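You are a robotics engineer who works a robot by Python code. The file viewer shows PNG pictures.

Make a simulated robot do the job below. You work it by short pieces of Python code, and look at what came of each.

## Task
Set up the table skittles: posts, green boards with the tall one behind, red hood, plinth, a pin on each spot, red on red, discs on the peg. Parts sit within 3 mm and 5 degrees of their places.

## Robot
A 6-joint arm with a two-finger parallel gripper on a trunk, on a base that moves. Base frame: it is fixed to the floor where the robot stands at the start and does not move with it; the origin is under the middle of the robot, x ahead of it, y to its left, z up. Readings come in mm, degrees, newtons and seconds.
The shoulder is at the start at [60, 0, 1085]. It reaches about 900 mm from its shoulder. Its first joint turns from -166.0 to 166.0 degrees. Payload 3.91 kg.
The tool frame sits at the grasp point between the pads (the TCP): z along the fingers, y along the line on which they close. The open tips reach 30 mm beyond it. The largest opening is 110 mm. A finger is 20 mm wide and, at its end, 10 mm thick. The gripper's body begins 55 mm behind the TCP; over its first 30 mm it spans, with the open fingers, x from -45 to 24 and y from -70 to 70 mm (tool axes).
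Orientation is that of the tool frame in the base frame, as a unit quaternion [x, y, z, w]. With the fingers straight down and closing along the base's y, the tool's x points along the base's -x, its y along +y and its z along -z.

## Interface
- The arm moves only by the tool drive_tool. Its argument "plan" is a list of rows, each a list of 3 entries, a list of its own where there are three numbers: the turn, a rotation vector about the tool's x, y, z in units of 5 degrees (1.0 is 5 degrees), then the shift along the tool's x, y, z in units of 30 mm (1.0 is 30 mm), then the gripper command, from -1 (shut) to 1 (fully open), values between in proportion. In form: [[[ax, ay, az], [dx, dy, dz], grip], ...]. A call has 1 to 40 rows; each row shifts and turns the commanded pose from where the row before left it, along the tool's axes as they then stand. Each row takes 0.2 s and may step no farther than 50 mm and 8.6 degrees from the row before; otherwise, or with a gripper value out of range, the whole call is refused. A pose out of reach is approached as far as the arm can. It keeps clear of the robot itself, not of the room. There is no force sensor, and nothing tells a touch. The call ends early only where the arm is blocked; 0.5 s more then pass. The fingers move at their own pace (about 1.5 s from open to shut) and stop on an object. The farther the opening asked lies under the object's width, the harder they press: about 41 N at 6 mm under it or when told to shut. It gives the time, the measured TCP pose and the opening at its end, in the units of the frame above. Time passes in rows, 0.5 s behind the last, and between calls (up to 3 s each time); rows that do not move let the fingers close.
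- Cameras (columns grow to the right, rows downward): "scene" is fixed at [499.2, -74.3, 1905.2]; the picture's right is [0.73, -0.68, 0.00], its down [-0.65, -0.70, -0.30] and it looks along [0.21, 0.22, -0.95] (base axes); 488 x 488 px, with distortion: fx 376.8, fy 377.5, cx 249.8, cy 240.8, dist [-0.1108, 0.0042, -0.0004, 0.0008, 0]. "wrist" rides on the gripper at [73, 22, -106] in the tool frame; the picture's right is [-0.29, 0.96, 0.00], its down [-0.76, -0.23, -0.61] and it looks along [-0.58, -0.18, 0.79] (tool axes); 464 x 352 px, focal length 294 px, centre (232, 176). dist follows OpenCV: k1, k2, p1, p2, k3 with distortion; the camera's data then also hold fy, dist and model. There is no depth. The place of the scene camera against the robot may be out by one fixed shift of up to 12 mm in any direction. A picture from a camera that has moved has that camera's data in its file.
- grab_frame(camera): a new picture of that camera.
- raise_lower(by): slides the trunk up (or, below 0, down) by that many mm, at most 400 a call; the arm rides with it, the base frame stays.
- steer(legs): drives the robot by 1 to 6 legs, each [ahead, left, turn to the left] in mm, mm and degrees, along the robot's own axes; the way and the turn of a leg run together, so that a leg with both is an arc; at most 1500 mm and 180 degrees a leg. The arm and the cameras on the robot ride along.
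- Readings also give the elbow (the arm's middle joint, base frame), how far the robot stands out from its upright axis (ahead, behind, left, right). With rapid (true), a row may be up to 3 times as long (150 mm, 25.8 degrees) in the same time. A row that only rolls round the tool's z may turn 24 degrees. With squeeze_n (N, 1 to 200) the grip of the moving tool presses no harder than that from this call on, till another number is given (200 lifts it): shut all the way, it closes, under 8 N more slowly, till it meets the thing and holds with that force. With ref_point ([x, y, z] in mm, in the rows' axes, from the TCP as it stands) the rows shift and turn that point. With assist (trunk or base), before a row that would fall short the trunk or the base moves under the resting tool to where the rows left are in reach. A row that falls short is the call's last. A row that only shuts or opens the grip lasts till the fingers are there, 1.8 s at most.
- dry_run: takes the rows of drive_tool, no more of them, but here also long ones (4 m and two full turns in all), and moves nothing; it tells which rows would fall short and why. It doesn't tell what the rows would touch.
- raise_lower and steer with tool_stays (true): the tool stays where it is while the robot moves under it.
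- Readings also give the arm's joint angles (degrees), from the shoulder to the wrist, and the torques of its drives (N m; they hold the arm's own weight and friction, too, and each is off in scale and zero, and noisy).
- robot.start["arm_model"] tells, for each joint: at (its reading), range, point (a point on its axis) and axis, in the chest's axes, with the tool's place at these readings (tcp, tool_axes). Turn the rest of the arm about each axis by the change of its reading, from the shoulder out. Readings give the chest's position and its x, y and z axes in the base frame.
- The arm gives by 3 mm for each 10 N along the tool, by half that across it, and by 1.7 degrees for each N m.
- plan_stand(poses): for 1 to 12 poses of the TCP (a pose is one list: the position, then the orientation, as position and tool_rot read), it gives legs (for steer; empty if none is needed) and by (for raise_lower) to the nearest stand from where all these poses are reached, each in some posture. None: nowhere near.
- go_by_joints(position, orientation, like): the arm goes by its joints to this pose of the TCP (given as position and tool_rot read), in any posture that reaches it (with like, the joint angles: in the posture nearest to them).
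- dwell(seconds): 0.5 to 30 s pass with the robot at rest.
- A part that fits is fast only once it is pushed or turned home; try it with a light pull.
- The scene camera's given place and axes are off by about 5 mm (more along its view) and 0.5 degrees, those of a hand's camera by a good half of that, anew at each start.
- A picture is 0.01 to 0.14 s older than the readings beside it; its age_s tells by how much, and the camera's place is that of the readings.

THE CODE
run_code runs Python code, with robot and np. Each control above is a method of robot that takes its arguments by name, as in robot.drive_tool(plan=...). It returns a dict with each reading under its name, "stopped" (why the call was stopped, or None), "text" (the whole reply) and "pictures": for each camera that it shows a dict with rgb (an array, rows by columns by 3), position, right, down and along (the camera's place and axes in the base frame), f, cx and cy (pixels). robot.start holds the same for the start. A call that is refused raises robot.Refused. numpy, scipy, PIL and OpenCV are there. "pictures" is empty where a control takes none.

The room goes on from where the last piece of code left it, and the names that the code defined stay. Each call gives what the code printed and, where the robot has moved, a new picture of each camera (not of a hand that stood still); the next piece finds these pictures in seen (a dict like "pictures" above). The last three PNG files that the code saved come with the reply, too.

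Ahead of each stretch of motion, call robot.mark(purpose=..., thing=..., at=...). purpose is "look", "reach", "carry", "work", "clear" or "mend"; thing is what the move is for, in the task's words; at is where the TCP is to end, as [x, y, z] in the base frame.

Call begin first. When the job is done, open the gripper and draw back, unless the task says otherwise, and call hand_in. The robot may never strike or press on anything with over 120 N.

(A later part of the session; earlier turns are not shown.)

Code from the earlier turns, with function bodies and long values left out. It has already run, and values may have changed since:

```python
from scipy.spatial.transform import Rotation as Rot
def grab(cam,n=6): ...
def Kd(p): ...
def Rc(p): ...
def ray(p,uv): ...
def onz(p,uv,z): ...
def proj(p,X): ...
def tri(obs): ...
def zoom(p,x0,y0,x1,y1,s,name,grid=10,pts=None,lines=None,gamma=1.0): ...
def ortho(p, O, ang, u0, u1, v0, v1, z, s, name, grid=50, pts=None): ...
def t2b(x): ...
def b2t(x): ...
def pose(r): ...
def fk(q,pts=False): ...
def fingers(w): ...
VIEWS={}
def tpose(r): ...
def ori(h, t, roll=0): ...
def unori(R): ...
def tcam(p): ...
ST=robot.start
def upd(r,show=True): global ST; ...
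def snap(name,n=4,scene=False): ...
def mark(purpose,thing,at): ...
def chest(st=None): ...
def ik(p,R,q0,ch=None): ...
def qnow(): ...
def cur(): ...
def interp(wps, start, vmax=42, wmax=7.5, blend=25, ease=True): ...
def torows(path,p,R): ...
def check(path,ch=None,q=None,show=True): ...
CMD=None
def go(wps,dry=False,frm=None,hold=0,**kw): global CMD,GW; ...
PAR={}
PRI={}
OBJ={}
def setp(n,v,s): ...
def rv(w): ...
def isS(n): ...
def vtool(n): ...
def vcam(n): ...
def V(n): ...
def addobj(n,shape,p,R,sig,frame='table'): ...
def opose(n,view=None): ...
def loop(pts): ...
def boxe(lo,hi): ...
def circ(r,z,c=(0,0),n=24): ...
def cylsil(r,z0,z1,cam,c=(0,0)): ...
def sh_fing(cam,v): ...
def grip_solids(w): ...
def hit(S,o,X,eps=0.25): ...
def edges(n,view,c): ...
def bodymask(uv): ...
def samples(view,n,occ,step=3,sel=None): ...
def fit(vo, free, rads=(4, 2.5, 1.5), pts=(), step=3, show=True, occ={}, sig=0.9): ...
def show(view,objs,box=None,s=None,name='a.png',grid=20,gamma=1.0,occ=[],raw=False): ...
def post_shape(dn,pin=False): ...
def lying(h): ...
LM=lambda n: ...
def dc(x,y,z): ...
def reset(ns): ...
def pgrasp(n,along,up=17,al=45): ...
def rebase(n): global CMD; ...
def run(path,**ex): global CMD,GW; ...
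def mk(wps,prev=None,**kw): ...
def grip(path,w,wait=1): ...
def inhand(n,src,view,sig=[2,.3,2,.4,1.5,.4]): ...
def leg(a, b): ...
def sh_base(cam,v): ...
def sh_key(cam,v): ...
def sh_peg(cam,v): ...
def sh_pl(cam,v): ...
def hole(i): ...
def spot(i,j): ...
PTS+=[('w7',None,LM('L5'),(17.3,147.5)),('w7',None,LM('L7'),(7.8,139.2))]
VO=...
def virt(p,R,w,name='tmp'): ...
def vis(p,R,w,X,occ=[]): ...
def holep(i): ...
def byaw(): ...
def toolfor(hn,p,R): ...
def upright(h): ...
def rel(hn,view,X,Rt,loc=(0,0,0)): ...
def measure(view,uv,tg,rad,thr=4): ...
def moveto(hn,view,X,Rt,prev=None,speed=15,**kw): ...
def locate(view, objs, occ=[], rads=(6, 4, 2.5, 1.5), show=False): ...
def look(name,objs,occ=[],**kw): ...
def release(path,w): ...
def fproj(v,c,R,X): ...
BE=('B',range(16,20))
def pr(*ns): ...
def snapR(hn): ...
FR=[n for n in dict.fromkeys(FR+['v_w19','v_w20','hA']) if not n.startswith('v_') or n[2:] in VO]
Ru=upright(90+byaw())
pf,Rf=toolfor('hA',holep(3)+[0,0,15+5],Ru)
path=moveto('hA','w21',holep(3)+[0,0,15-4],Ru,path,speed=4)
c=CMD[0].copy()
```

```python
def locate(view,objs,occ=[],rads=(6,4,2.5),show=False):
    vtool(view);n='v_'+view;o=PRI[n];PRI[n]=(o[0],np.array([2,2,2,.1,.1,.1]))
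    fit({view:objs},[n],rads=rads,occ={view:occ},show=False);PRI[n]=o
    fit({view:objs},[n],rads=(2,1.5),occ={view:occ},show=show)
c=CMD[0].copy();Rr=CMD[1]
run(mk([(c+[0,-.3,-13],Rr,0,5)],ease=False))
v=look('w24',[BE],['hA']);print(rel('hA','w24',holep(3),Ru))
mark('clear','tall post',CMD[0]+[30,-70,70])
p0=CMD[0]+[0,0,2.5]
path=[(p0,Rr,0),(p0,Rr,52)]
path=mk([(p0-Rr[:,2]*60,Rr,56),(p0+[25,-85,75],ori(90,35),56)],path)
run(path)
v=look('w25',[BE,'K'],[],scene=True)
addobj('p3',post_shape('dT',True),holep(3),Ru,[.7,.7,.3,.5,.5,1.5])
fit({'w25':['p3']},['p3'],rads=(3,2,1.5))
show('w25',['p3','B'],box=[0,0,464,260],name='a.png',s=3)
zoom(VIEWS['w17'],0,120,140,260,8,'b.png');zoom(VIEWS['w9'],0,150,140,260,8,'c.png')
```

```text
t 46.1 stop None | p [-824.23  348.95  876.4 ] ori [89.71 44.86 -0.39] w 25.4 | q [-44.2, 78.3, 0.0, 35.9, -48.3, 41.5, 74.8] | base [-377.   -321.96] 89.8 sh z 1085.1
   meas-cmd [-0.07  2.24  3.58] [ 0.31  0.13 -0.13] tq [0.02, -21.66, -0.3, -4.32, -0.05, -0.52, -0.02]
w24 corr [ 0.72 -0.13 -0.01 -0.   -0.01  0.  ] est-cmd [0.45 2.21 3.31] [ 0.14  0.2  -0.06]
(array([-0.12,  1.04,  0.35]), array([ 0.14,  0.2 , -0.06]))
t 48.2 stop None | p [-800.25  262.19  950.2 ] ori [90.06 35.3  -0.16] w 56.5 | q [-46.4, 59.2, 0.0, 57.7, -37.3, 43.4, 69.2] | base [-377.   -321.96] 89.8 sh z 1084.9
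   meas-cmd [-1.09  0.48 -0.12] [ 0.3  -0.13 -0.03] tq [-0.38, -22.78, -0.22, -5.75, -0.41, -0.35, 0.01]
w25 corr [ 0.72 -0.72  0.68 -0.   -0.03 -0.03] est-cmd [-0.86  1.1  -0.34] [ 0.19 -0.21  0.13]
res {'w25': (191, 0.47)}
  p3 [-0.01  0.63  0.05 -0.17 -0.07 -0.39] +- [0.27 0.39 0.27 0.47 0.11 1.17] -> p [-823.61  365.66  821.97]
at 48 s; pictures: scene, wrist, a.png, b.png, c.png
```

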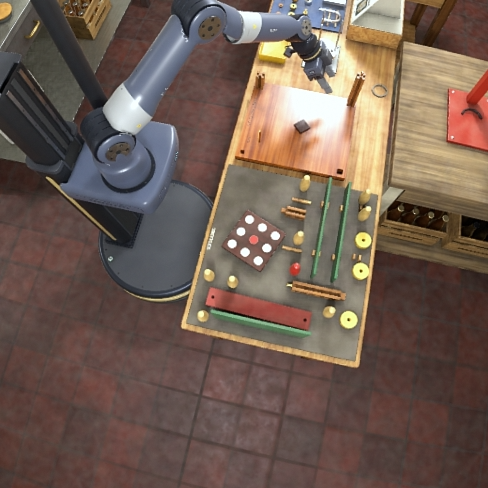

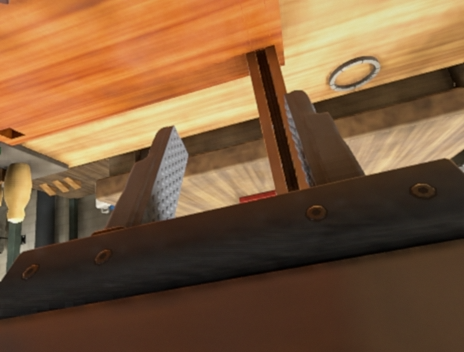

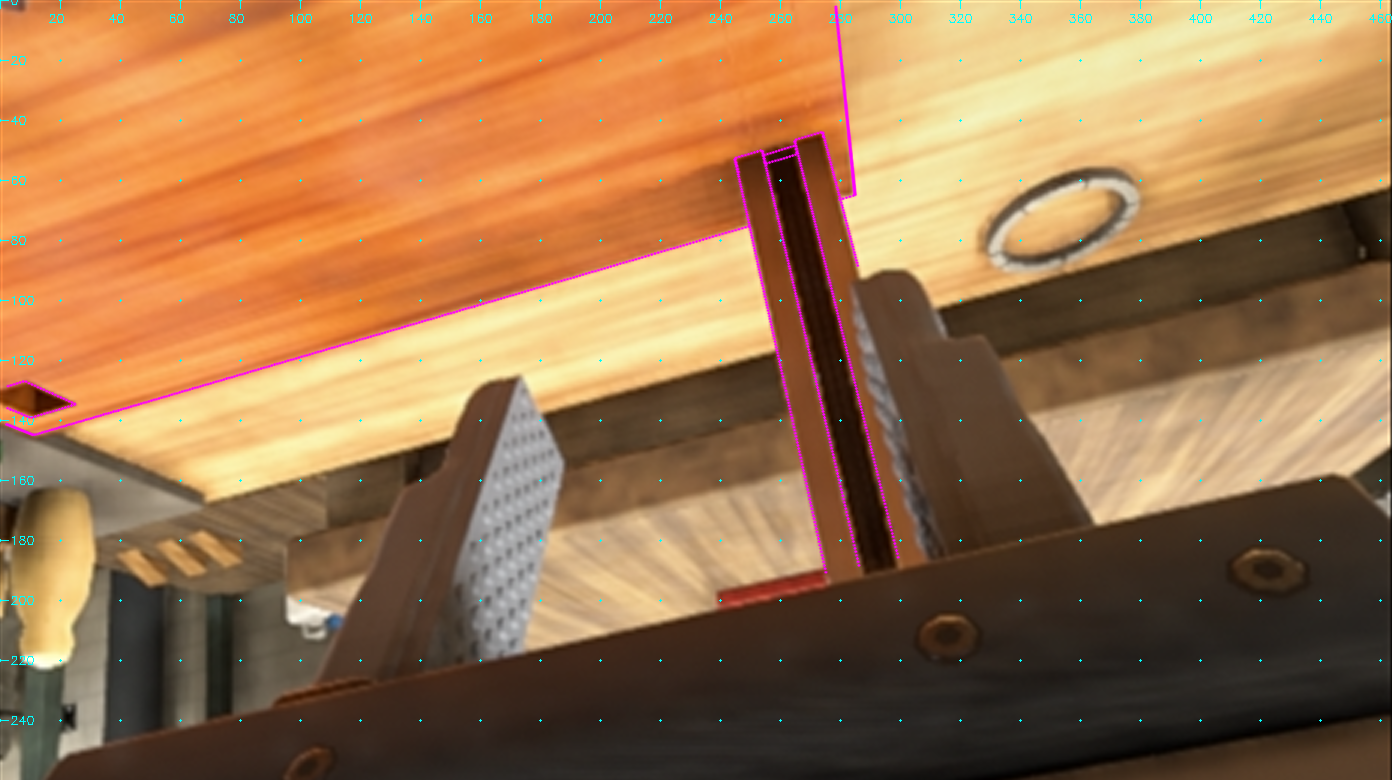

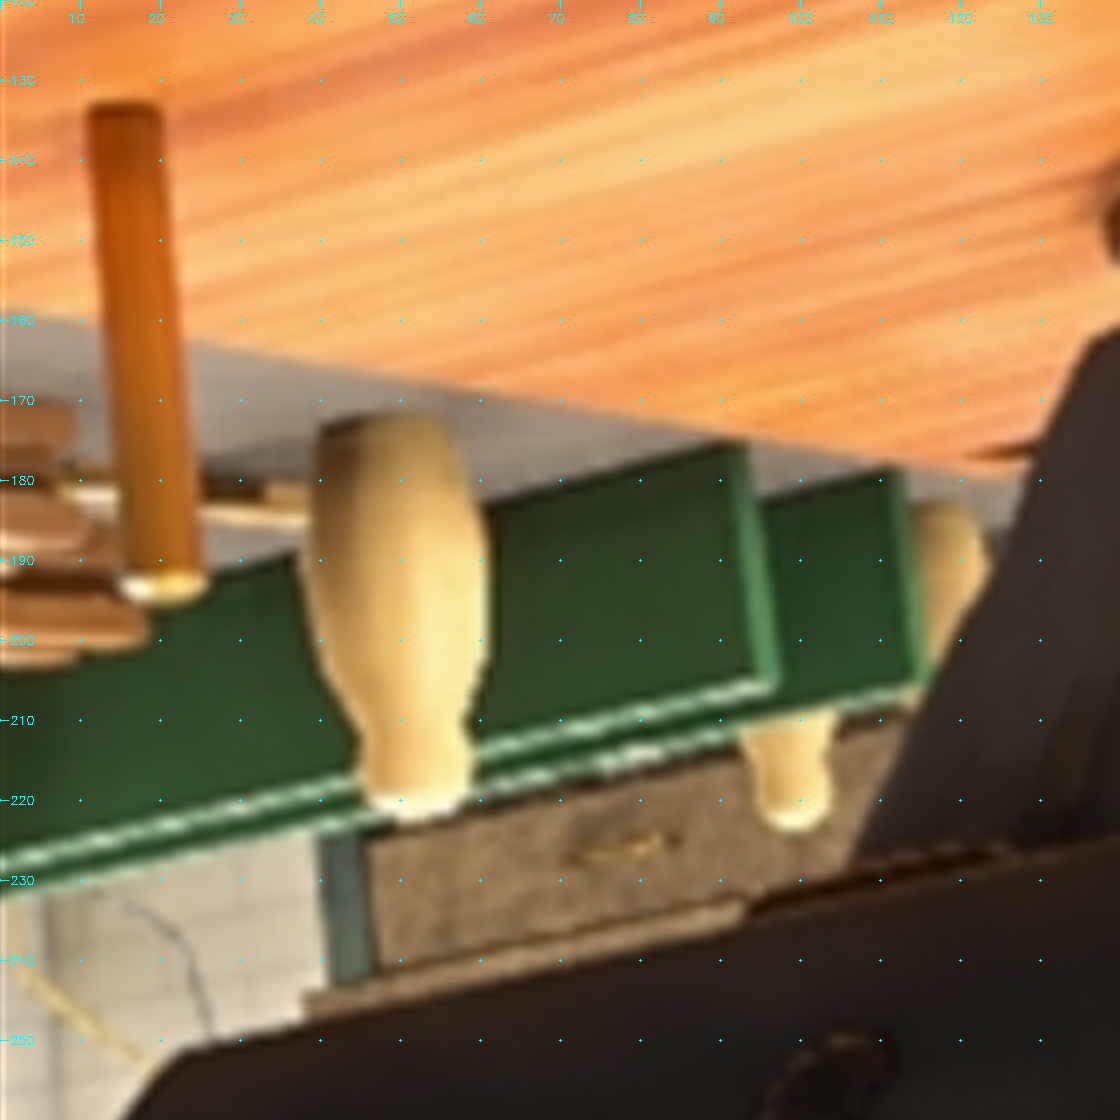

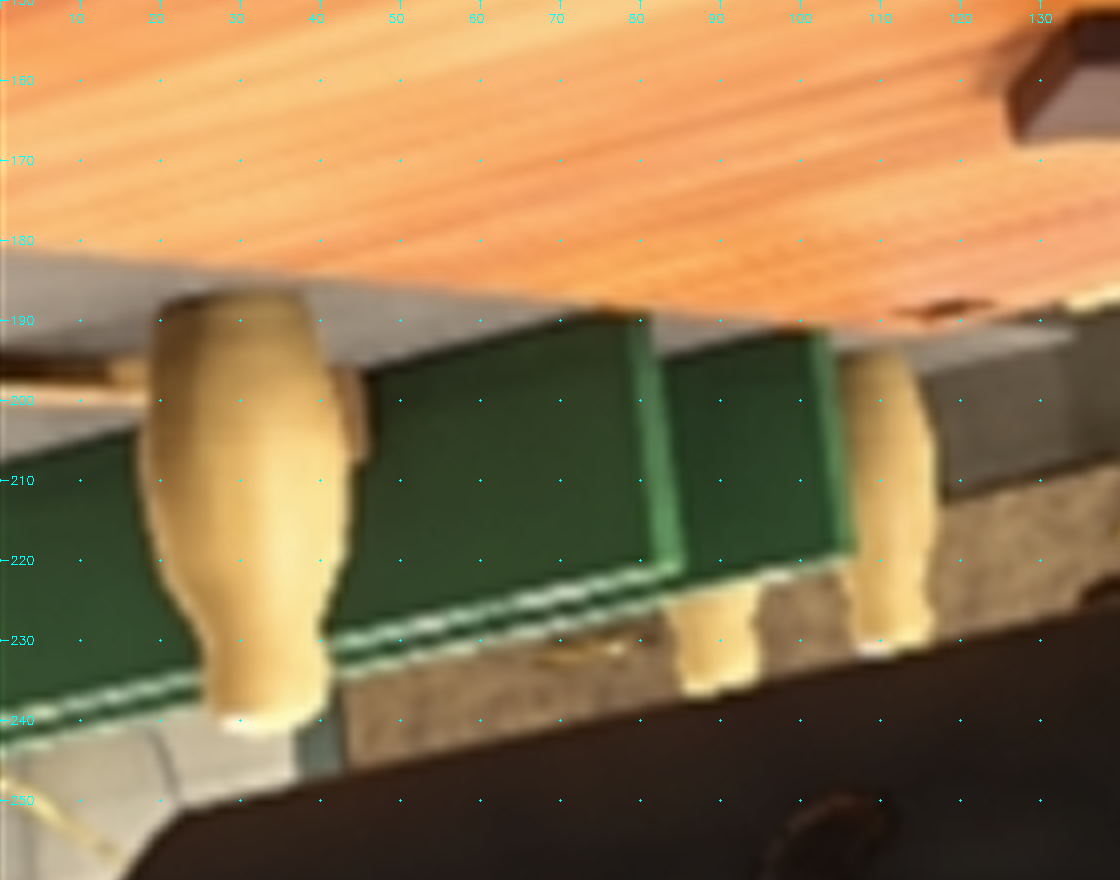

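```python
ZM=810.6
def slab(dn): # origin: bottom centre; x length, y thickness, z height
    def sh(cam,v):
        L,T,H=PAR[dn][:3];lo,hi=[-L/2,-T/2,0],[L/2,T/2,H];return boxe(lo,hi),[('b',lo,hi)]
    return sh
setp('dSB',[303,8,52],[4,1,4]);setp('dTB',[253,8,130],[4,1,10]);setp('dH',[305,55,10,135.3,5],[5,3,3,.3,1])
def sh_hood(cam,v):
    L,W,T,X,r=PAR['dH'];lo,hi=[-L/2,-W/2,0],[L/2,W/2,T];return boxe(lo,hi)+circ(r,T,(X,0),12)+circ(r,T,(-X,0),12),[('b',lo,hi)]
PZ=np.array([0,.12,.25,.4,.55,.68,.78,.87,.96,1.0])
setp('dN',[11,13,15,15.5,14,11.3,8.8,9.3,9,6,73],[1.5]*10+[5])
def sh_pin(cam,v):
    d=PAR['dN'];r=d[:10];z=PZ*d[10];E=[];S=[];D=np.linalg.norm(cam[:2]);a=np.arctan2(cam[1],cam[0])
    for i in range(9):
        k=(r[i+1]-r[i])/(z[i+1]-z[i]);zm=(z[i]+z[i+1])/2;rm=(r[i]+r[i+1])/2
        c=(rm+k*(cam[2]-zm))/D;ok=abs(c)<.97;b=np.arccos(np.clip(c,-1,1))
        for s in(-1,1):
            u=np.array([np.cos(a+s*b),np.sin(a+s*b)])*(1 if ok else 0);E.append(([*(r[i]*u),z[i]],[*(r[i+1]*u),z[i+1]]))
        for t in(.25,.75): S.append(('c',r[i]+t*(r[i+1]-r[i])-.35,z[i]+(t-.25)*(z[i+1]-z[i])-.3,z[i]+(t+.25)*(z[i+1]-z[i])+(.3 if i<8 else 0)))
    return E+circ(r[0],0,n=16)+circ(r[8],z[8],n=16),S
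setp('dC',[25,4.7,14],[2,1,3])
def sh_disc(cam,v):
    r,h,T=PAR['dC'];return circ(r,T,n=32)+circ(h,T,n=12)+circ(r,0,n=32)+cylsil(r,0,T,cam),[('c',r,0,T)]
S=V('S0');Z=lambda h:rv([0,0,h])
def fromS(a,b,z): A=onz(S,a,z);B=onz(S,b,z);print(np.linalg.norm(A-B));return np.r_[(A+B)[:2]/2,ZM],Z(np.degrees(np.arctan2(*(B-A)[1::-1])))
addobj('sb1',slab('dSB'),*fromS((330.2,176.7),(314,274),863),[4,4,0,0,0,1]);addobj('sb2',slab('dSB'),*fromS((349.7,181.7),(335.2,278.5),863),[4,4,0,0,0,1])
addobj('tb',slab('dTB'),*fromS((210.7,310.3),(310.7,333),940),[6,6,0,0,0,1]);addobj('hood',sh_hood,*fromS((212.4,296.5),(304.6,319.6),820.5),[3,3,0,0,0,1])
tops={'n0':(306.5,177),'n1':(300.3,233.2),'nr':(295.8,265.2),'n2':(332,309.7),'n3':(231.8,278),'n4':(206.6,271.5),'n5':(200.5,314),'n6':(367.6,190.8),'n7':(368,208)}
for n,a in tops.items(): addobj(n,sh_pin,np.r_[onz(S,a,884)[:2],ZM],np.eye(3),[4,4,0,0,0,0])
for n,a in {'c0':(363,239.7),'c1':(360.5,270.5),'c2':(348.3,319.2)}.items(): addobj(n,sh_disc,np.r_[onz(S,a,824)[:2],ZM],np.eye(3),[3,3,0,0,0,0])
PINS=list(tops);DISCS=['c0','c1','c2'];BO=['sb1','sb2','tb','hood']
VO2={'S0':PINS+DISCS+BO,'w0':['n5','n4','tb','hood'],'w1':['c2','c1','tb','hood','sb2'],'w2':['tb','hood','n2'],'w3':['tb','hood','n2'],'w5':['tb','hood'],'w6':['n5','tb','hood'],'w7':['n3','n4','hood'],'w9':['n0','sb1','sb2','n6','n7'],'w17':['n0','sb1','sb2','n6','n7','G'],'w20':['sb2','sb1','n6','n7'],'w25':['n6']}
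OC={'w5':['hD'],'w6':['hD'],'w7':['hD'],'w9':['hD','B'],'w17':['B'],'w20':['hA','B']}
fit(VO2,PINS+DISCS+BO+['dSB','dTB','dH','dN','dC'],rads=(4,3,2,1.5),occ=OC,show=False)
pr(*PINS,*DISCS,*BO,'dSB','dTB','dH','dN','dC')
show('S0',PINS+DISCS+BO,name='a.png');show('w17',VO2['w17'],box=[0,120,140,260],name='b.png',occ=['B']);show('w3',VO2['w3'],name='c.png')
c,R=vcam('w3');a,B=vtool('w3')
for uv in [(22,246),(447,155),(464,172),(0,275)]:
    d=B.T@ray(V('w3'),uv)[0];o=B.T@(c-a);print(uv,o+d*(-55-o[2])/d[2])
```

```text
308.8584204809963
305.642111822933
255.63576204889853
269.20063343919765
n0 [2.02 1.26 0.   0.   0.   0.  ] [-474.87  260.73  810.6 ]
n1 [1.12 1.19 0.   0.   0.   0.  ] [-297.91  273.34  810.6 ]
nr [1.64 3.03 0.   0.   0.   0.  ] [-203.3   279.52  810.6 ]
n2 [1.28 1.86 0.   0.   0.   0.  ] [-104.2   395.76  810.6 ]
n3 [2.52 1.15 0.   0.   0.   0.  ] [-129.48  113.91  810.6 ]
n4 [1.09 2.72 0.   0.   0.   0.  ] [-133.43   43.92  810.6 ]
n5 [-0.49  1.41  0.    0.    0.    0.  ] [-19.42  55.2  810.6 ]
n6 [1.5  3.17 0.   0.   0.   0.  ] [-471.84  448.22  810.6 ]
n7 [2.21 1.66 0.   0.   0.   0.  ] [-416.47  454.28  810.6 ]
c0 [0.47 1.6  0.   0.   0.   0.  ] [-341.22  466.4   810.6 ]
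c1 [0.65 2.08 0.   0.   0.   0.  ] [-245.36  471.86  810.6 ]
c2 [0.47 2.8  0.   0.   0.   0.  ] [-98.33 457.8  810.6 ]
sb1 [ 2.37  1.5   0.    0.    0.   -0.7 ] [-348.72  333.42  810.6 ]
sb2 [ 1.56  0.96  0.    0.    0.   -0.88] [-347.96  393.6   810.6 ]
tb [2.06 0.92 0.   0.   0.   0.21] [-26.35 213.68 810.6 ]
hood [1.23 1.9  0.   0.   0.   0.13] [-74.92 201.61 810.6 ]
dSB [303.92   7.11  55.89] 
dTB [257.55   7.21 137.47] 
dH [301.16  51.21   9.77 135.34   4.62] 
dN [10.78 13.08 14.61 15.18 14.   11.79  8.01  9.52  7.89  5.35 78.26] 
dC [23.51  4.88 13.66] 
(22, 246) [ 24.45 -52.66 -55.  ]
(447, 155) [ 23.16  54.88 -55.  ]
(464, 172) [ 17.2   59.08 -55.  ]
(0, 275) [ 15.14 -68.57 -55.  ]
at 48 s; pictures: a.png, b.png, c.png
```

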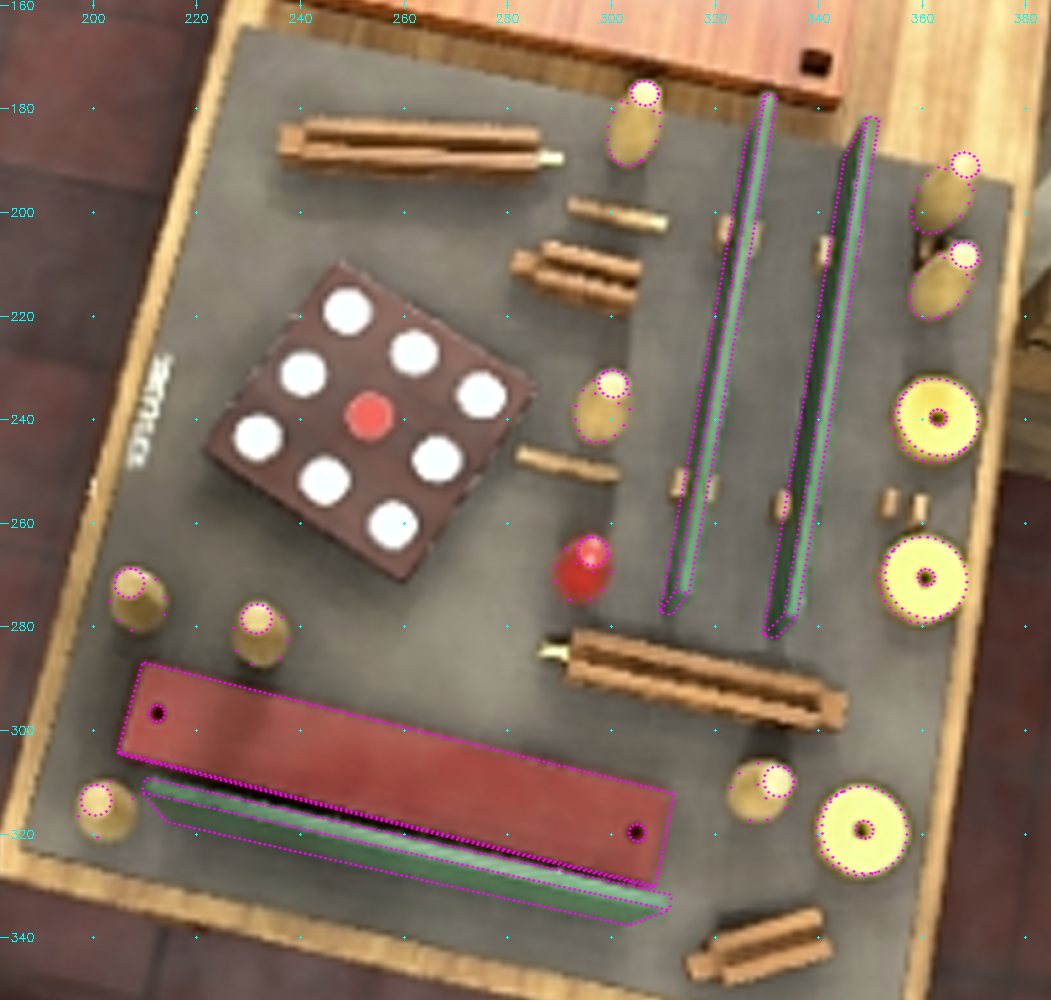

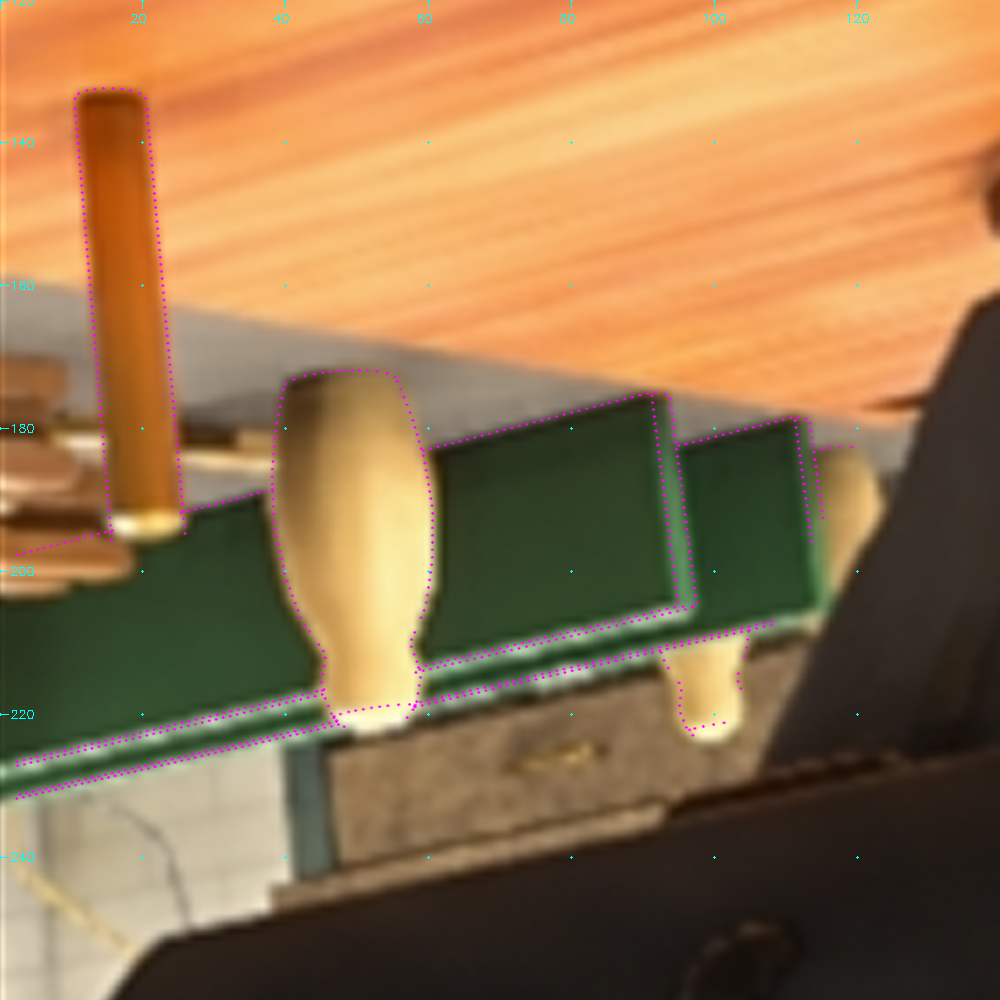

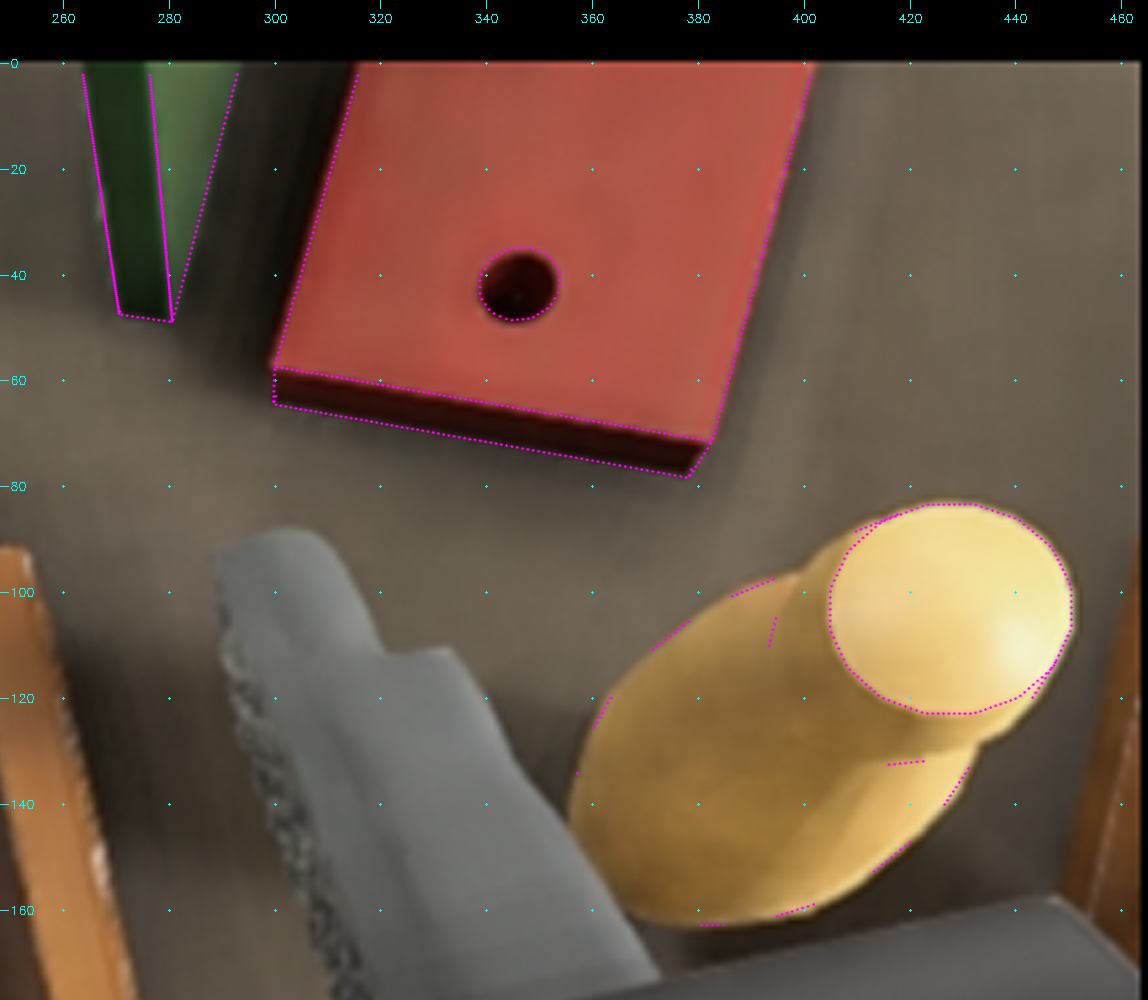

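```python
def boxpts(lo,hi,d=5):
    ax=[np.linspace(a,b,max(2,int(np.ceil((b-a)/d))+1)) for a,b in zip(lo,hi)];G=np.stack(np.meshgrid(*ax,indexing='ij'),-1).reshape(-1,3)
    return G[(np.isclose(G,lo)|np.isclose(G,hi)).any(1)]
tt=np.linspace(0,2*np.pi,28,endpoint=False)
GB={'house':boxpts([-24,-66,-105],[24,66,-55],6),'box':boxpts([-45,-20,-110],[-24,20,-55],5),'cam':boxpts([55,4,-132],[95,44,-92],6),'wrist':np.array([[r*np.cos(t),r*np.sin(t),z] for z,r in[(z,45) for z in range(-170,-99,10)]+[(z,62) for z in range(-250,-169,10)] for t in tt])}
def gpts(w):
    F=[]
    for s in(-1,1):
        for t,z0,z1 in((10,11,30),(15,-55,11)):
            y=sorted([s*w/2,s*(w/2+t)]);F.append(boxpts([-10,y[0],z0],[10,y[1],z1],4))
    return dict(GB,fing=np.concatenate(F))
def sdf(S,X):
    d=np.full(len(X),1e9)
    for s in S:
        if s[0]=='b': q=np.maximum(np.array(s[1])-X,X-np.array(s[2]))
        else: q=np.c_[np.linalg.norm(X[:,:2]-(s[4] if len(s)>4 else 0),axis=1)-s[1],np.maximum(s[2]-X[:,2],X[:,2]-s[3])]
        d=np.minimum(d,np.linalg.norm(np.maximum(q,0),axis=1)+np.minimum(q.max(1),0))
    return d
def fixed(cam,v):
    S=[('b',[-505,10,790],[11,497,ZM]),('b',[-1800,-2,770],[22,505,805])]
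    for u,v in[(-430,333),(-271,333),(-430,393),(-271,393),(-442,457),(-285,457)]:
        for s in(-1,1): S.append(('b',[u-10,v+s*9-4,ZM],[u+10,v+s*9+4,ZM+16]))
    for u in(-429,-268): S.append(('b',[u-6,232,ZM],[u+6,294,ZM+10]))
    S+=[('b',[-1110,0,800],[-925,110,860]),('b',[-1110,170,800],[-930,300,1100])]
    return [([0,0,0],[1,0,0])],S
addobj('X',fixed,[0,0,0],np.eye(3),0)
WORLD=['X','B','K','G','P','p1','p3','Bp','C']+PINS+DISCS+BO
def solids(n): p,R=opose(n);return OBJ[n]['shape'](np.array([300.,200,500]),{'w':0})[1],p,R
def objpts(n,d=5):
    S,p,R=solids(n);P=[]
    for s in S:
        if s[0]=='b':P.append(boxpts(s[1],s[2],d))
        else: P.append(np.array([[s[1]*np.cos(t),s[1]*np.sin(t),z] for z in(s[2],s[3]) for t in tt[::2]])+np.r_[s[4] if len(s)>4 else [0,0],0])
    return np.concatenate(P)@R.T+p
def clear(path,skip=(),held=None,lim=15,sub=2,show=True):
    res={};W={n:solids(n) for n in WORLD if n not in skip};HP=objpts(held) if held else None;PP_=[]
    for i,x in enumerate(path):
        if i:
            for k in range(1,sub): 
                t=k/sub;y=path[i-1];PP_.append((i-1+t,y[0]+(x[0]-y[0])*t,y[1]@Rot.from_rotvec(Rot.from_matrix(y[1].T@x[1]).as_rotvec()*t).as_matrix(),max(x[2],y[2])))
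        PP_.append((i,*x[:3]))
    for i,p,R,w in PP_:
        G=gpts(w if w>0 else ST['gripper_width'])
        if held: G['held']=HP
        for g,X in G.items():
            X=X@R.T+p
            if X[:,2].min()>1000 and X[:,0].min()>-900: continue
            lo,hi=X.min(0),X.max(0)
            for n,(S,a,B) in W.items():
                if n[0] in'nc' and (np.maximum(lo-a,a-hi)[:2].max()>45): continue
                d=sdf(S,(X-a)@B).min()
                if d<lim and d<res.get((g,n),(1e9,))[0]: res[g,n]=(round(float(d),1),i)
    if show: print('clear:',sorted(res.items(),key=lambda x:x[1])[:10])
    return res
PAR['C'][2]=3.4;PRI['C'][1][2]=0;fit({'S0':['C'],'w8':['C']},['C'],rads=(3,2,1.5),occ={'w8':['A']},show=False);pr('C')
def upfor(al,gap=2.5): return 30*np.cos(np.radians(al))+10*np.sin(np.radians(al))+gap-12.8
for al,along in[(27,38),(30,33),(25,42),(33,30)]:
    g,Rg=pgrasp('C',along,upfor(al),al);print('C',al,along,g);clear([(g+[0,0,60],Rg,50),(g+[0,0,30],Rg,50),(g,Rg,44)],['C'])
    a=Rg.T@(opose('C')[0]-g);Bm=Rg.T@opose('C')[1];Rt=upright(180)@Bm.T;clear([(holep(0)-Rt@a,Rt,50)],['C'],lim=25)
for al,along in[(45,40),(40,45),(38,48),(35,52)]:
    g,Rg=pgrasp('Bp',along,upfor(al),al);print('B',al,along,g);clear([(g+[0,0,60],Rg,38),(g+[0,0,30],Rg,38),(g,Rg,38)],['Bp'])
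    a=Rg.T@(opose('Bp')[0]-g);Bm=Rg.T@opose('Bp')[1];Rt=upright(90)@Bm.T;clear([(holep(2)-Rt@a,Rt,45)],['Bp'],lim=25)
```

```text
C [ 3.36 -1.94  3.4   0.    0.   -1.37] [-380.64  222.06  823.4 ]
C 27 38 [-380.4   260.06  844.37]
clear: [(('fing', 'X'), (2.5, 2)), (('box', 'sb1'), (8.1, 2)), (('house', 'n1'), (13.7, 2))]
clear: [(('cam', 'X'), (6.3, 0)), (('fing', 'B'), (15.5, 0))]
C 30 33 [-380.43  255.06  844.08]
clear: [(('fing', 'X'), (2.5, 2)), (('box', 'sb1'), (9.0, 2)), (('house', 'n1'), (12.0, 2))]
clear: [(('cam', 'X'), (7.9, 0)), (('fing', 'B'), (9.3, 0))]
C 25 42 [-380.38  264.06  844.52]
clear: [(('fing', 'X'), (2.5, 2)), (('box', 'sb1'), (9.1, 2)), (('house', 'n1'), (14.9, 2))]
clear: [(('cam', 'X'), (6.0, 0)), (('fing', 'B'), (20.3, 0))]
C 33 30 [-380.45  252.06  843.71]
clear: [(('fing', 'X'), (2.5, 2)), (('box', 'sb1'), (8.2, 2)), (('house', 'n1'), (11.0, 2))]
clear: [(('fing', 'B'), (5.3, 0)), (('cam', 'X'), (11.6, 0)), (('fing', 'X'), (22.1, 0))]
B 45 40 [-158.69  380.52  841.39]
clear: [(('house', 'sb1'), (1.1, 2)), (('fing', 'X'), (2.5, 2)), (('fing', 'sb2'), (3.3, 1.5)), (('fing', 'n2'), (5.8, 2)), (('fing', 'sb1'), (5.8, 2)), (('wrist', 'nr'), (8.6, 2)), (('house', 'nr'), (10.3, 2))]
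clear: [(('fing', 'B'), (11.7, 0)), (('fing', 'sb1'), (14.8, 0)), (('house', 'n0'), (16.4, 0))]
B 40 45 [-158.71  375.52  842.52]
clear: [(('fing', 'X'), (2.5, 2)), (('fing', 'sb2'), (3.4, 2)), (('fing', 'n2'), (6.5, 2)), (('fing', 'sb1'), (6.5, 2)), (('house', 'sb1'), (6.9, 2)), (('wrist', 'nr'), (13.6, 2))]
clear: [(('house', 'n0'), (13.4, 0)), (('fing', 'sb1'), (14.8, 0)), (('fing', 'B'), (18.0, 0))]
B 38 48 [-158.72  372.52  842.9 ]
clear: [(('fing', 'X'), (2.5, 2)), (('fing', 'sb2'), (3.5, 2)), (('fing', 'sb1'), (6.3, 2)), (('fing', 'n2'), (7.6, 2)), (('house', 'sb1'), (9.5, 2))]
clear: [(('house', 'n0'), (13.0, 0)), (('fing', 'sb1'), (14.8, 0)), (('fing', 'B'), (21.6, 0))]
B 35 52 [-158.73  368.52  843.42]
clear: [(('fing', 'X'), (2.5, 2)), (('fing', 'sb1'), (5.7, 2)), (('fing', 'sb2'), (5.9, 1.5)), (('fing', 'n2'), (9.5, 2)), (('house', 'sb1'), (13.2, 2))]
clear: [(('house', 'n0'), (12.2, 0)), (('fing', 'sb1'), (14.8, 0))]
at 48 s; pictures: none, as the robot has not moved
```

```python
g,Rg=pgrasp('C',34,upfor(30),30)
mark('reach','short post',g)
rebase('w25')
path=mk([([-660,250,985],ori(90,15),52),([-420,250,965],ori(90,-24),50),(g+[0,0,55],Rg,48)]);check(path);clear(path)
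pf,Rf=holep(0)+[20,0,60],ori(180,60)
check(mk([(g+[0,0,90],Rg,0),([-450,110,950],ori(125,10),0),(pf,Rf,0)],path))
run(path)
v=look('w26',['P','n1','n0'],scene=True)
fit({'w26':['C','P','n1','n0'],'S0':['C'],'w8':['C']},['C','v_w26'],rads=(4,2.5,1.5),occ={'w8':['A']})
show('w26',['C','P','n1','n0'],box=[0,0,464,260],name='a.png',s=3)
```

```text
rebase [-0.86  1.1  -0.34] [ 0.19 -0.21  0.13]
rows 13 ik err 0.03 margin [119.  50.  45. 131.  20. 107.] max step [5. 5. 4. 8. 7. 9.] end [-0. 68. 47.  0. 95.  0.]
clear: []
rows 32 ik err 0.03 margin [119.  50.  32.  82.  19.   3.] max step [ 5.  6. 11. 16. 10. 21.] end [   4.   55.  116.   81.   61. -169.]
t 52.0 stop None | p [-378.72  256.16  897.8 ] ori [ 89.82 -30.18   0.35] w 47.7 | q [-0.2, 68.5, 0.0, 46.9, 0.4, 94.7, 0.2] | base [-377.   -321.96] 89.8 sh z 1085.1
   meas-cmd [ 1.7   0.1  -1.28] [-0.18  0.3   0.01] tq [-0.37, -23.61, -0.05, -4.7, 0.0, 0.46, 0.03]
w26 corr [ 1.8  -1.37  0.36  0.05 -0.01  0.09] est-cmd [ 1.07  0.09 -2.15] [-0.1   0.25  0.18]
res {'w26': (575, 0.22), 'S0': (78, 0.41), 'w8': (12, 0.26)}
  C [ 2.17 -2.66  3.4   0.    0.   -2.32] +- [0.1  0.16 0.   0.   0.   0.14] -> p [-381.83  221.34  823.4 ]
  v_w26 [ 1.83 -1.37  0.39  0.05  0.    0.09] +- [0.11 0.08 0.14 0.06 0.06 0.03]
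at 52 s; pictures: scene, wrist, a.png
```

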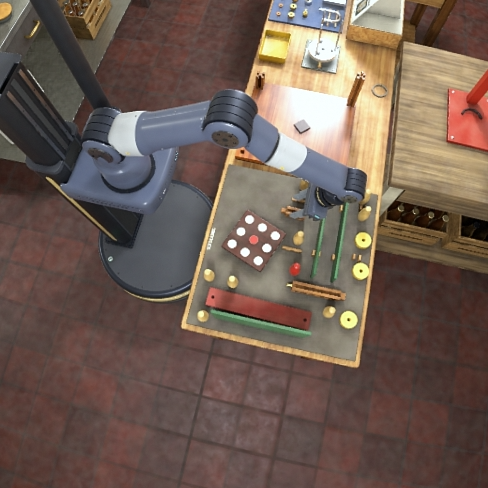

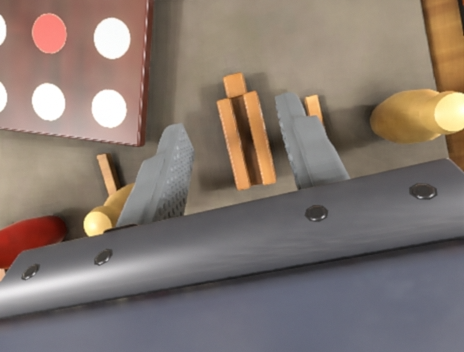

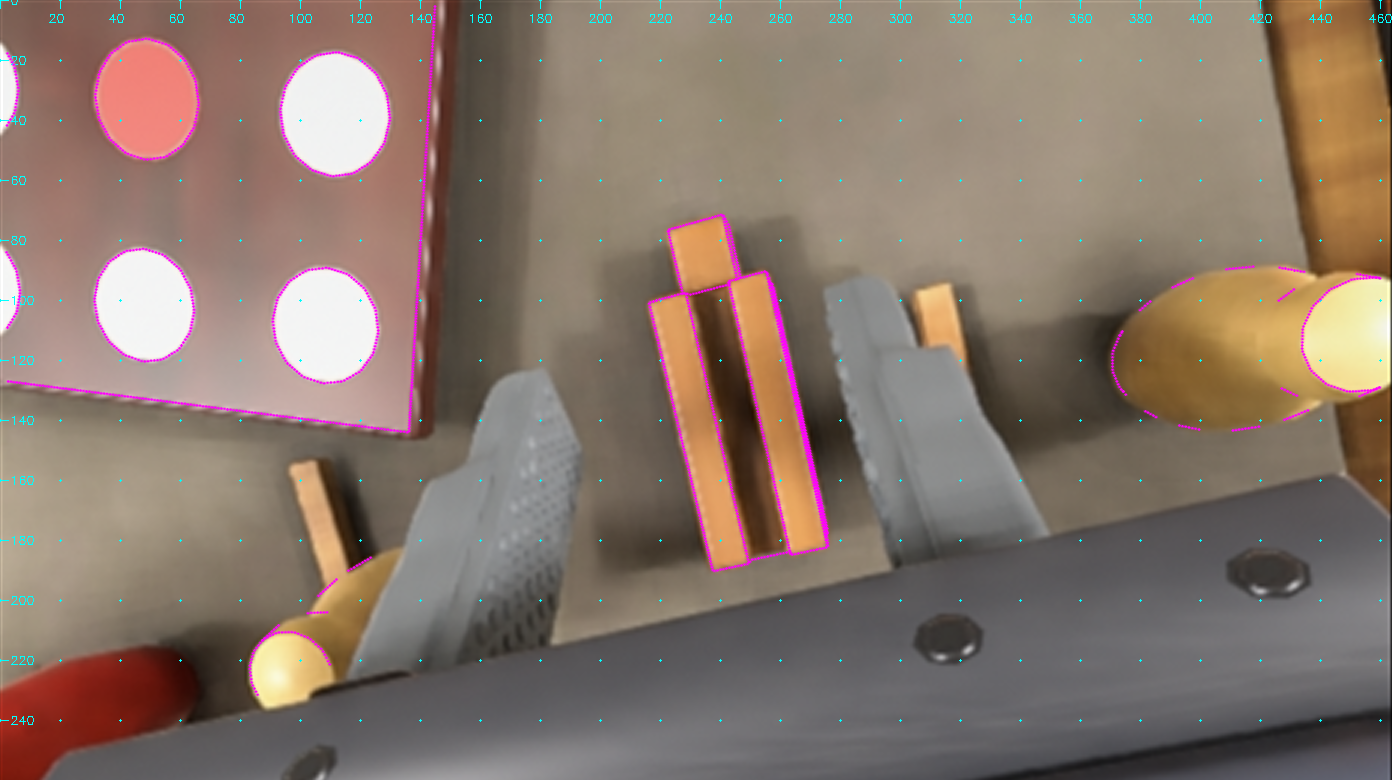

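```python
rebase('w26')
g,Rg=pgrasp('C',34,upfor(30,2.2),30)
path=grip(mk([(g+[0,0,20],Rg,44),(g,Rg,42,20)]),0);clear(path[:-1],['C'])
run(path)
v=look('w27',['P','n1','n0'])
inhand('hC','C','w27',[1.,.3,1.,.15,.25,.15]);print(opose('hC')[0]);OBJ['hC']['p'][1]=0.2;snapR('hC')
fit({'w27':['hC']},['hC'],rads=(4,2.5,1.5))
show('w27',['hC'],name='a.png',raw=True,s=4)
WORLD.remove('C')
Ru=upright(180+byaw());pf,Rf=toolfor('hC',holep(0)+[0,0,15+5],Ru);print(pf,unori(Rf))
rebase('w27')
path=mk([(CMD[0]+[0,0,70],CMD[1],0,35),([-430,140,945],ori(115,0),0),(pf+[15,0,45],ori(172,53),0),(pf+[0,0,15],Rf,0),(pf,Rf,0,15)]);check(path);clear(path,held='hC')
print(robot.dry_run(plan=torows(path,*CMD))['text'])
print(vis(pf,Rf,25,[holep(0),[-604,90,830],[-824,45,830],[-689,218,830]],['hC']))
```

```text
rebase [ 1.1   0.08 -2.12] [-0.1   0.26  0.18]
clear: [(('fing', 'X'), (2.2, 3)), (('box', 'sb1'), (8.4, 2)), (('house', 'n1'), (11.7, 3))]
t 53.5 stop None | p [-381.79  255.24  844.4 ] ori [ 88.17 -30.23  -0.26] w 25.6 | q [-0.3, 73.7, 0.0, 46.1, 0.7, 90.4, 1.7] | base [-377.   -321.96] 89.8 sh z 1085.1
   meas-cmd [-0.75 -0.09  0.62] [-0.23 -0.22 -0.38] tq [-0.32, -24.45, -0.13, -4.27, -0.13, 0.35, -0.07]
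w27 corr [0.1  0.09 1.15 0.06 0.02 0.05] est-cmd [ 0.07 -0.39  0.92] [-0.39 -0.28 -0.3 ]
[18.22  0.01 35.37]
res {'w27': (176, 0.28)}
  hC [ 0.22 -0.1   0.32  0.01  0.03 -0.06] +- [0.2  0.09 0.56 0.13 0.24 0.12] -> p [18.45  0.1  35.69]
[-532.84   44.47  875.76] [179.84  59.64  -0.31]
rebase [ 0.07 -0.39  0.92] [-0.39 -0.28 -0.3 ]
rows 21 ik err 0.05 margin [156.  46.  30.  82.  20.   2.] max step [ 1.  7. 11. 13. 10. 19.] end [   4.   56.  116.   82.   60. -170.]
clear: [(('held', 'B'), (5.2, 20))]
every row is in reach
[(211, 48, False), (168, 100, True), (255, 108, False), (86, 142, True)]
at 54 s; pictures: scene, wrist, a.png
```

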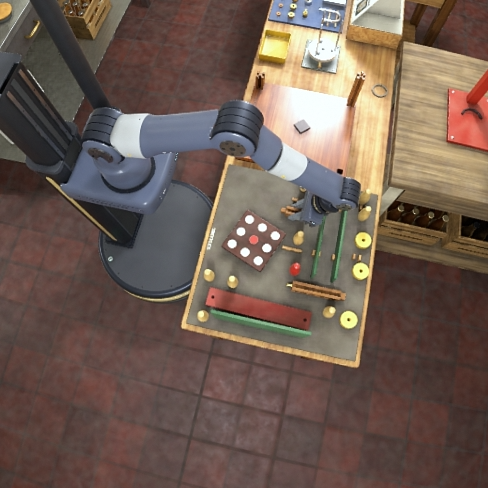

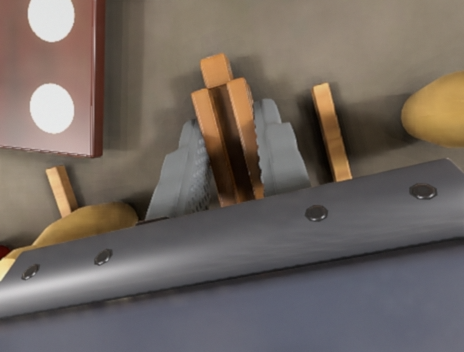

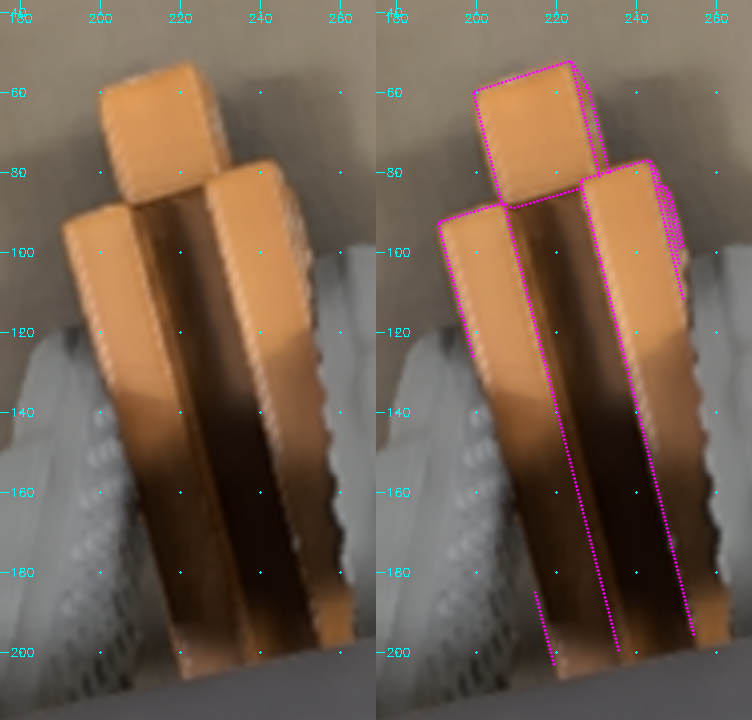

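```python
mark('carry','short post',pf-[0,0,20])
run(path)
v=look('w28',['B','K','G','p1'],['hC'],scene=True)
print(rel('hC','w28',holep(0),Ru,(0,0,-15)))
show('w28',['B','hC','G'],box=[150,10,270,110],name='a.png',raw=True,s=6);show('w28',['B','hC','G','K','p1'],box=[0,0,464,260],name='b.png',s=3)
```

```text
t 58.2 stop None | p [-533.51   44.64  876.  ] ori [-179.66   59.59   -0.86] w 25.3 | q [3.7, 55.3, 0.0, 116.0, 81.8, 60.5, -170.6] | base [-377.   -321.96] 89.8 sh z 1085.1
   meas-cmd [-0.67  0.18  0.24] [ 0.27 -0.05  0.03] tq [-0.53, -14.92, -0.04, 1.21, 0.19, 0.77, -0.03]
w28 corr [ 0.95 -0.87 -0.84  0.05  0.04 -0.01] est-cmd [-0.69  0.3  -0.06] [ 0.27  0.02 -0.06]
(array([-0.71,  0.56,  4.94]), array([ 0.27,  0.02, -0.06]))
at 58 s; pictures: scene, wrist, a.png, b.png
```

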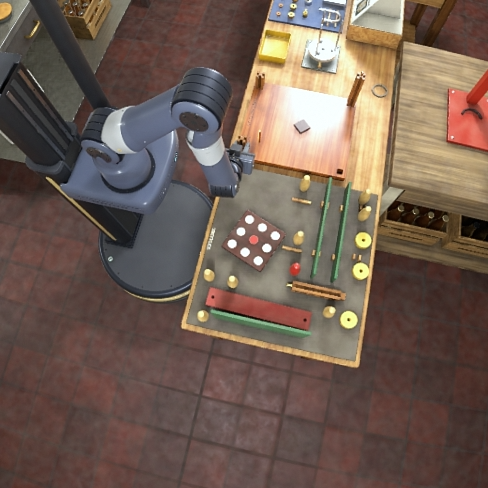

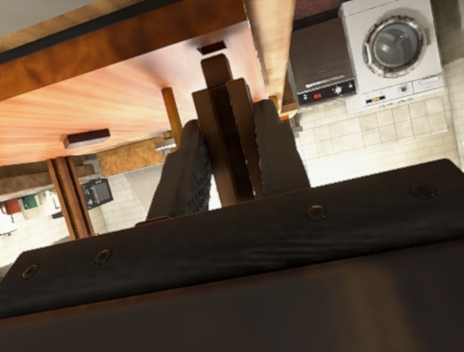

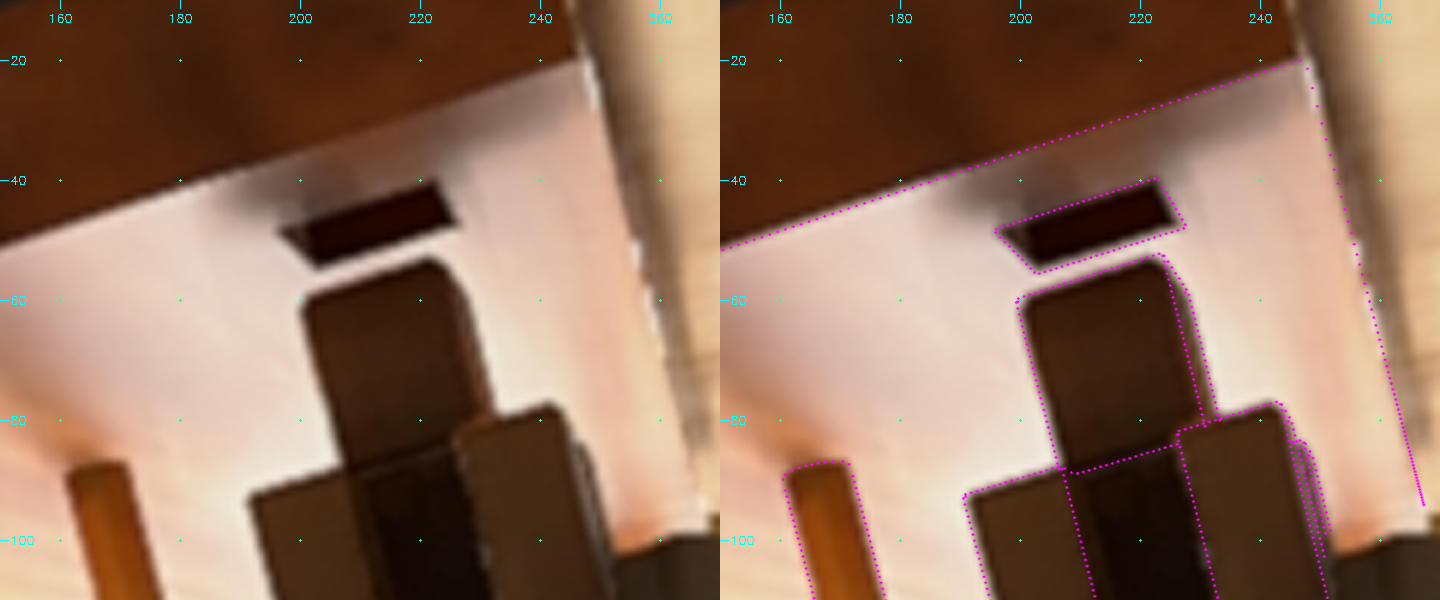

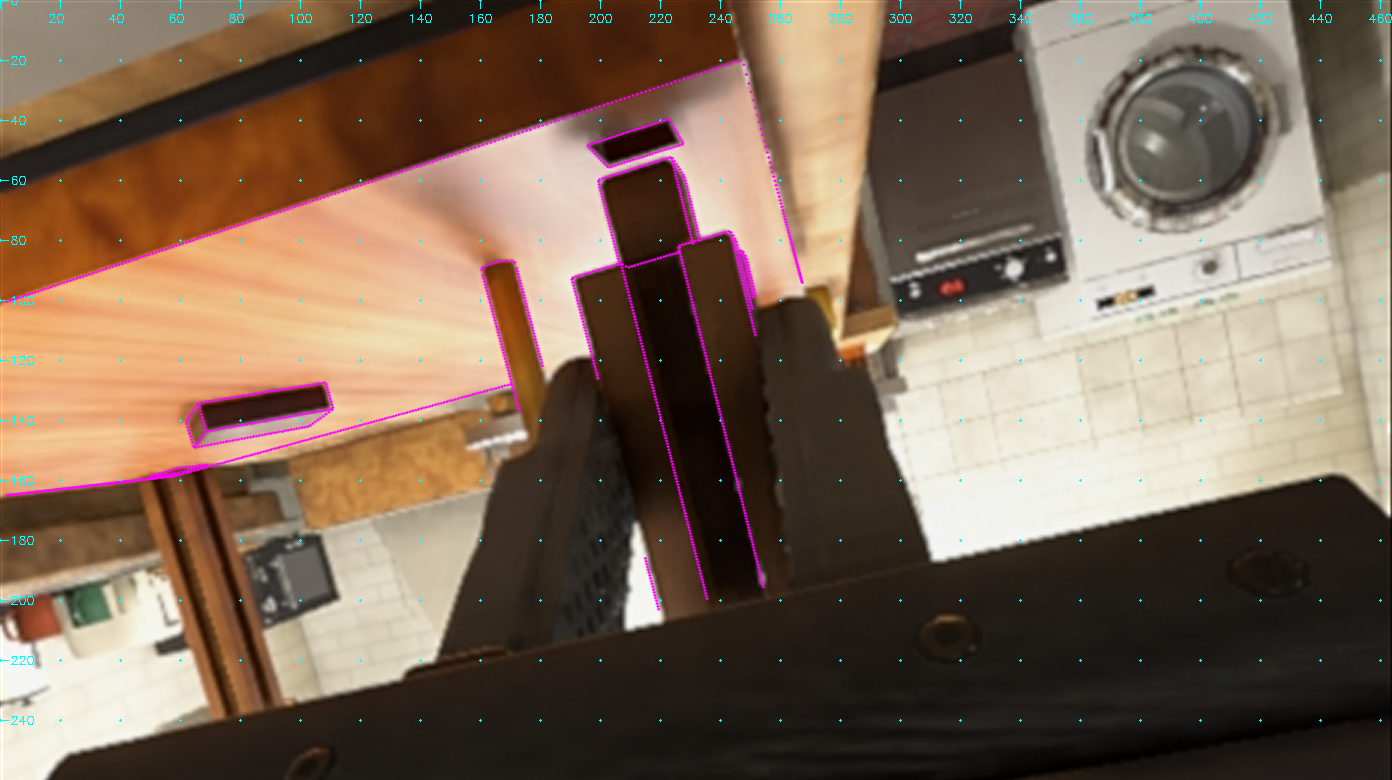

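```python
mark('work','short post',pf-[0,0,20])
b=np.array([.25,0,0])
path=moveto('hC','w28',holep(0)+b+[0,0,15+2.5],Ru);path=moveto('hC','w28',holep(0)+b+[0,0,15-4],Ru,path,speed=4)
run(path)
v=look('w29',[BE,'K','G'],['hC'])
print(rel('hC','w29',holep(0),Ru,(0,0,-15)))
show('w29',['B','hC','G'],box=[150,10,270,110],name='a.png',raw=True,s=6)
```

```text
rebase [-0.69  0.3  -0.06] [ 0.27  0.02 -0.06]
rows 4 ik err 0.03 margin [160.  61.  36.  82.  55.   0.] max step [0. 1. 0. 0. 0. 0.] end [   4.   57.  115.   82.   60. -172.]
Traceback (most recent call last):
  File "code44", line 5, in <module>
    run(path)
    ~~~^^^^^^
  File "code15", line 9, in run
    if not ok: check(path);raise Exception('path not ok')
                           ^^^^^^^^^^^^^^^^^^^^^^^^^^^^^^
Exception: path not ok
at 58 s; pictures: none, as the robot has not moved
```

```python
for w in [(0,0,0),(0,0,-1),(1,0,0),(0,1,0)]:
    for dz in(17,0):
        p,R=toolfor('hC',holep(0)+[0,0,dz],rv(w)@Ru);print(w,dz,ik(p,R,qnow())[0])
print(ik(*CMD,qnow())[0],qnow())
```

```text
(0, 0, 0) 17 [   3.71   56.13  115.72   81.87   60.44 -170.81]
(0, 0, 0) 0 [   3.71   59.38  114.58   83.07   60.17 -173.22]
(0, 0, -1) 17 [   3.75   56.09  116.31   83.14   60.24 -171.43]
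(0, 0, -1) 0 [   3.75   59.37  115.17   84.35   60.01 -173.88]
(1, 0, 0) 17 [   3.74   56.11  116.13   82.64   60.33 -172.41]
(1, 0, 0) 0 [   3.74   59.38  114.99   83.85   60.08 -174.84]
(0, 1, 0) 17 [   4.16   56.8   115.47   81.84   61.43 -171.37]
(0, 1, 0) 0 [   4.16   60.04  114.3    82.97   61.16 -173.72]
[   3.59   55.57  115.97   82.03   60.46 -170.77] [   3.7   55.3  116.    81.8   60.5 -170.6]
at 58 s; pictures: none, as the robot has not moved
```

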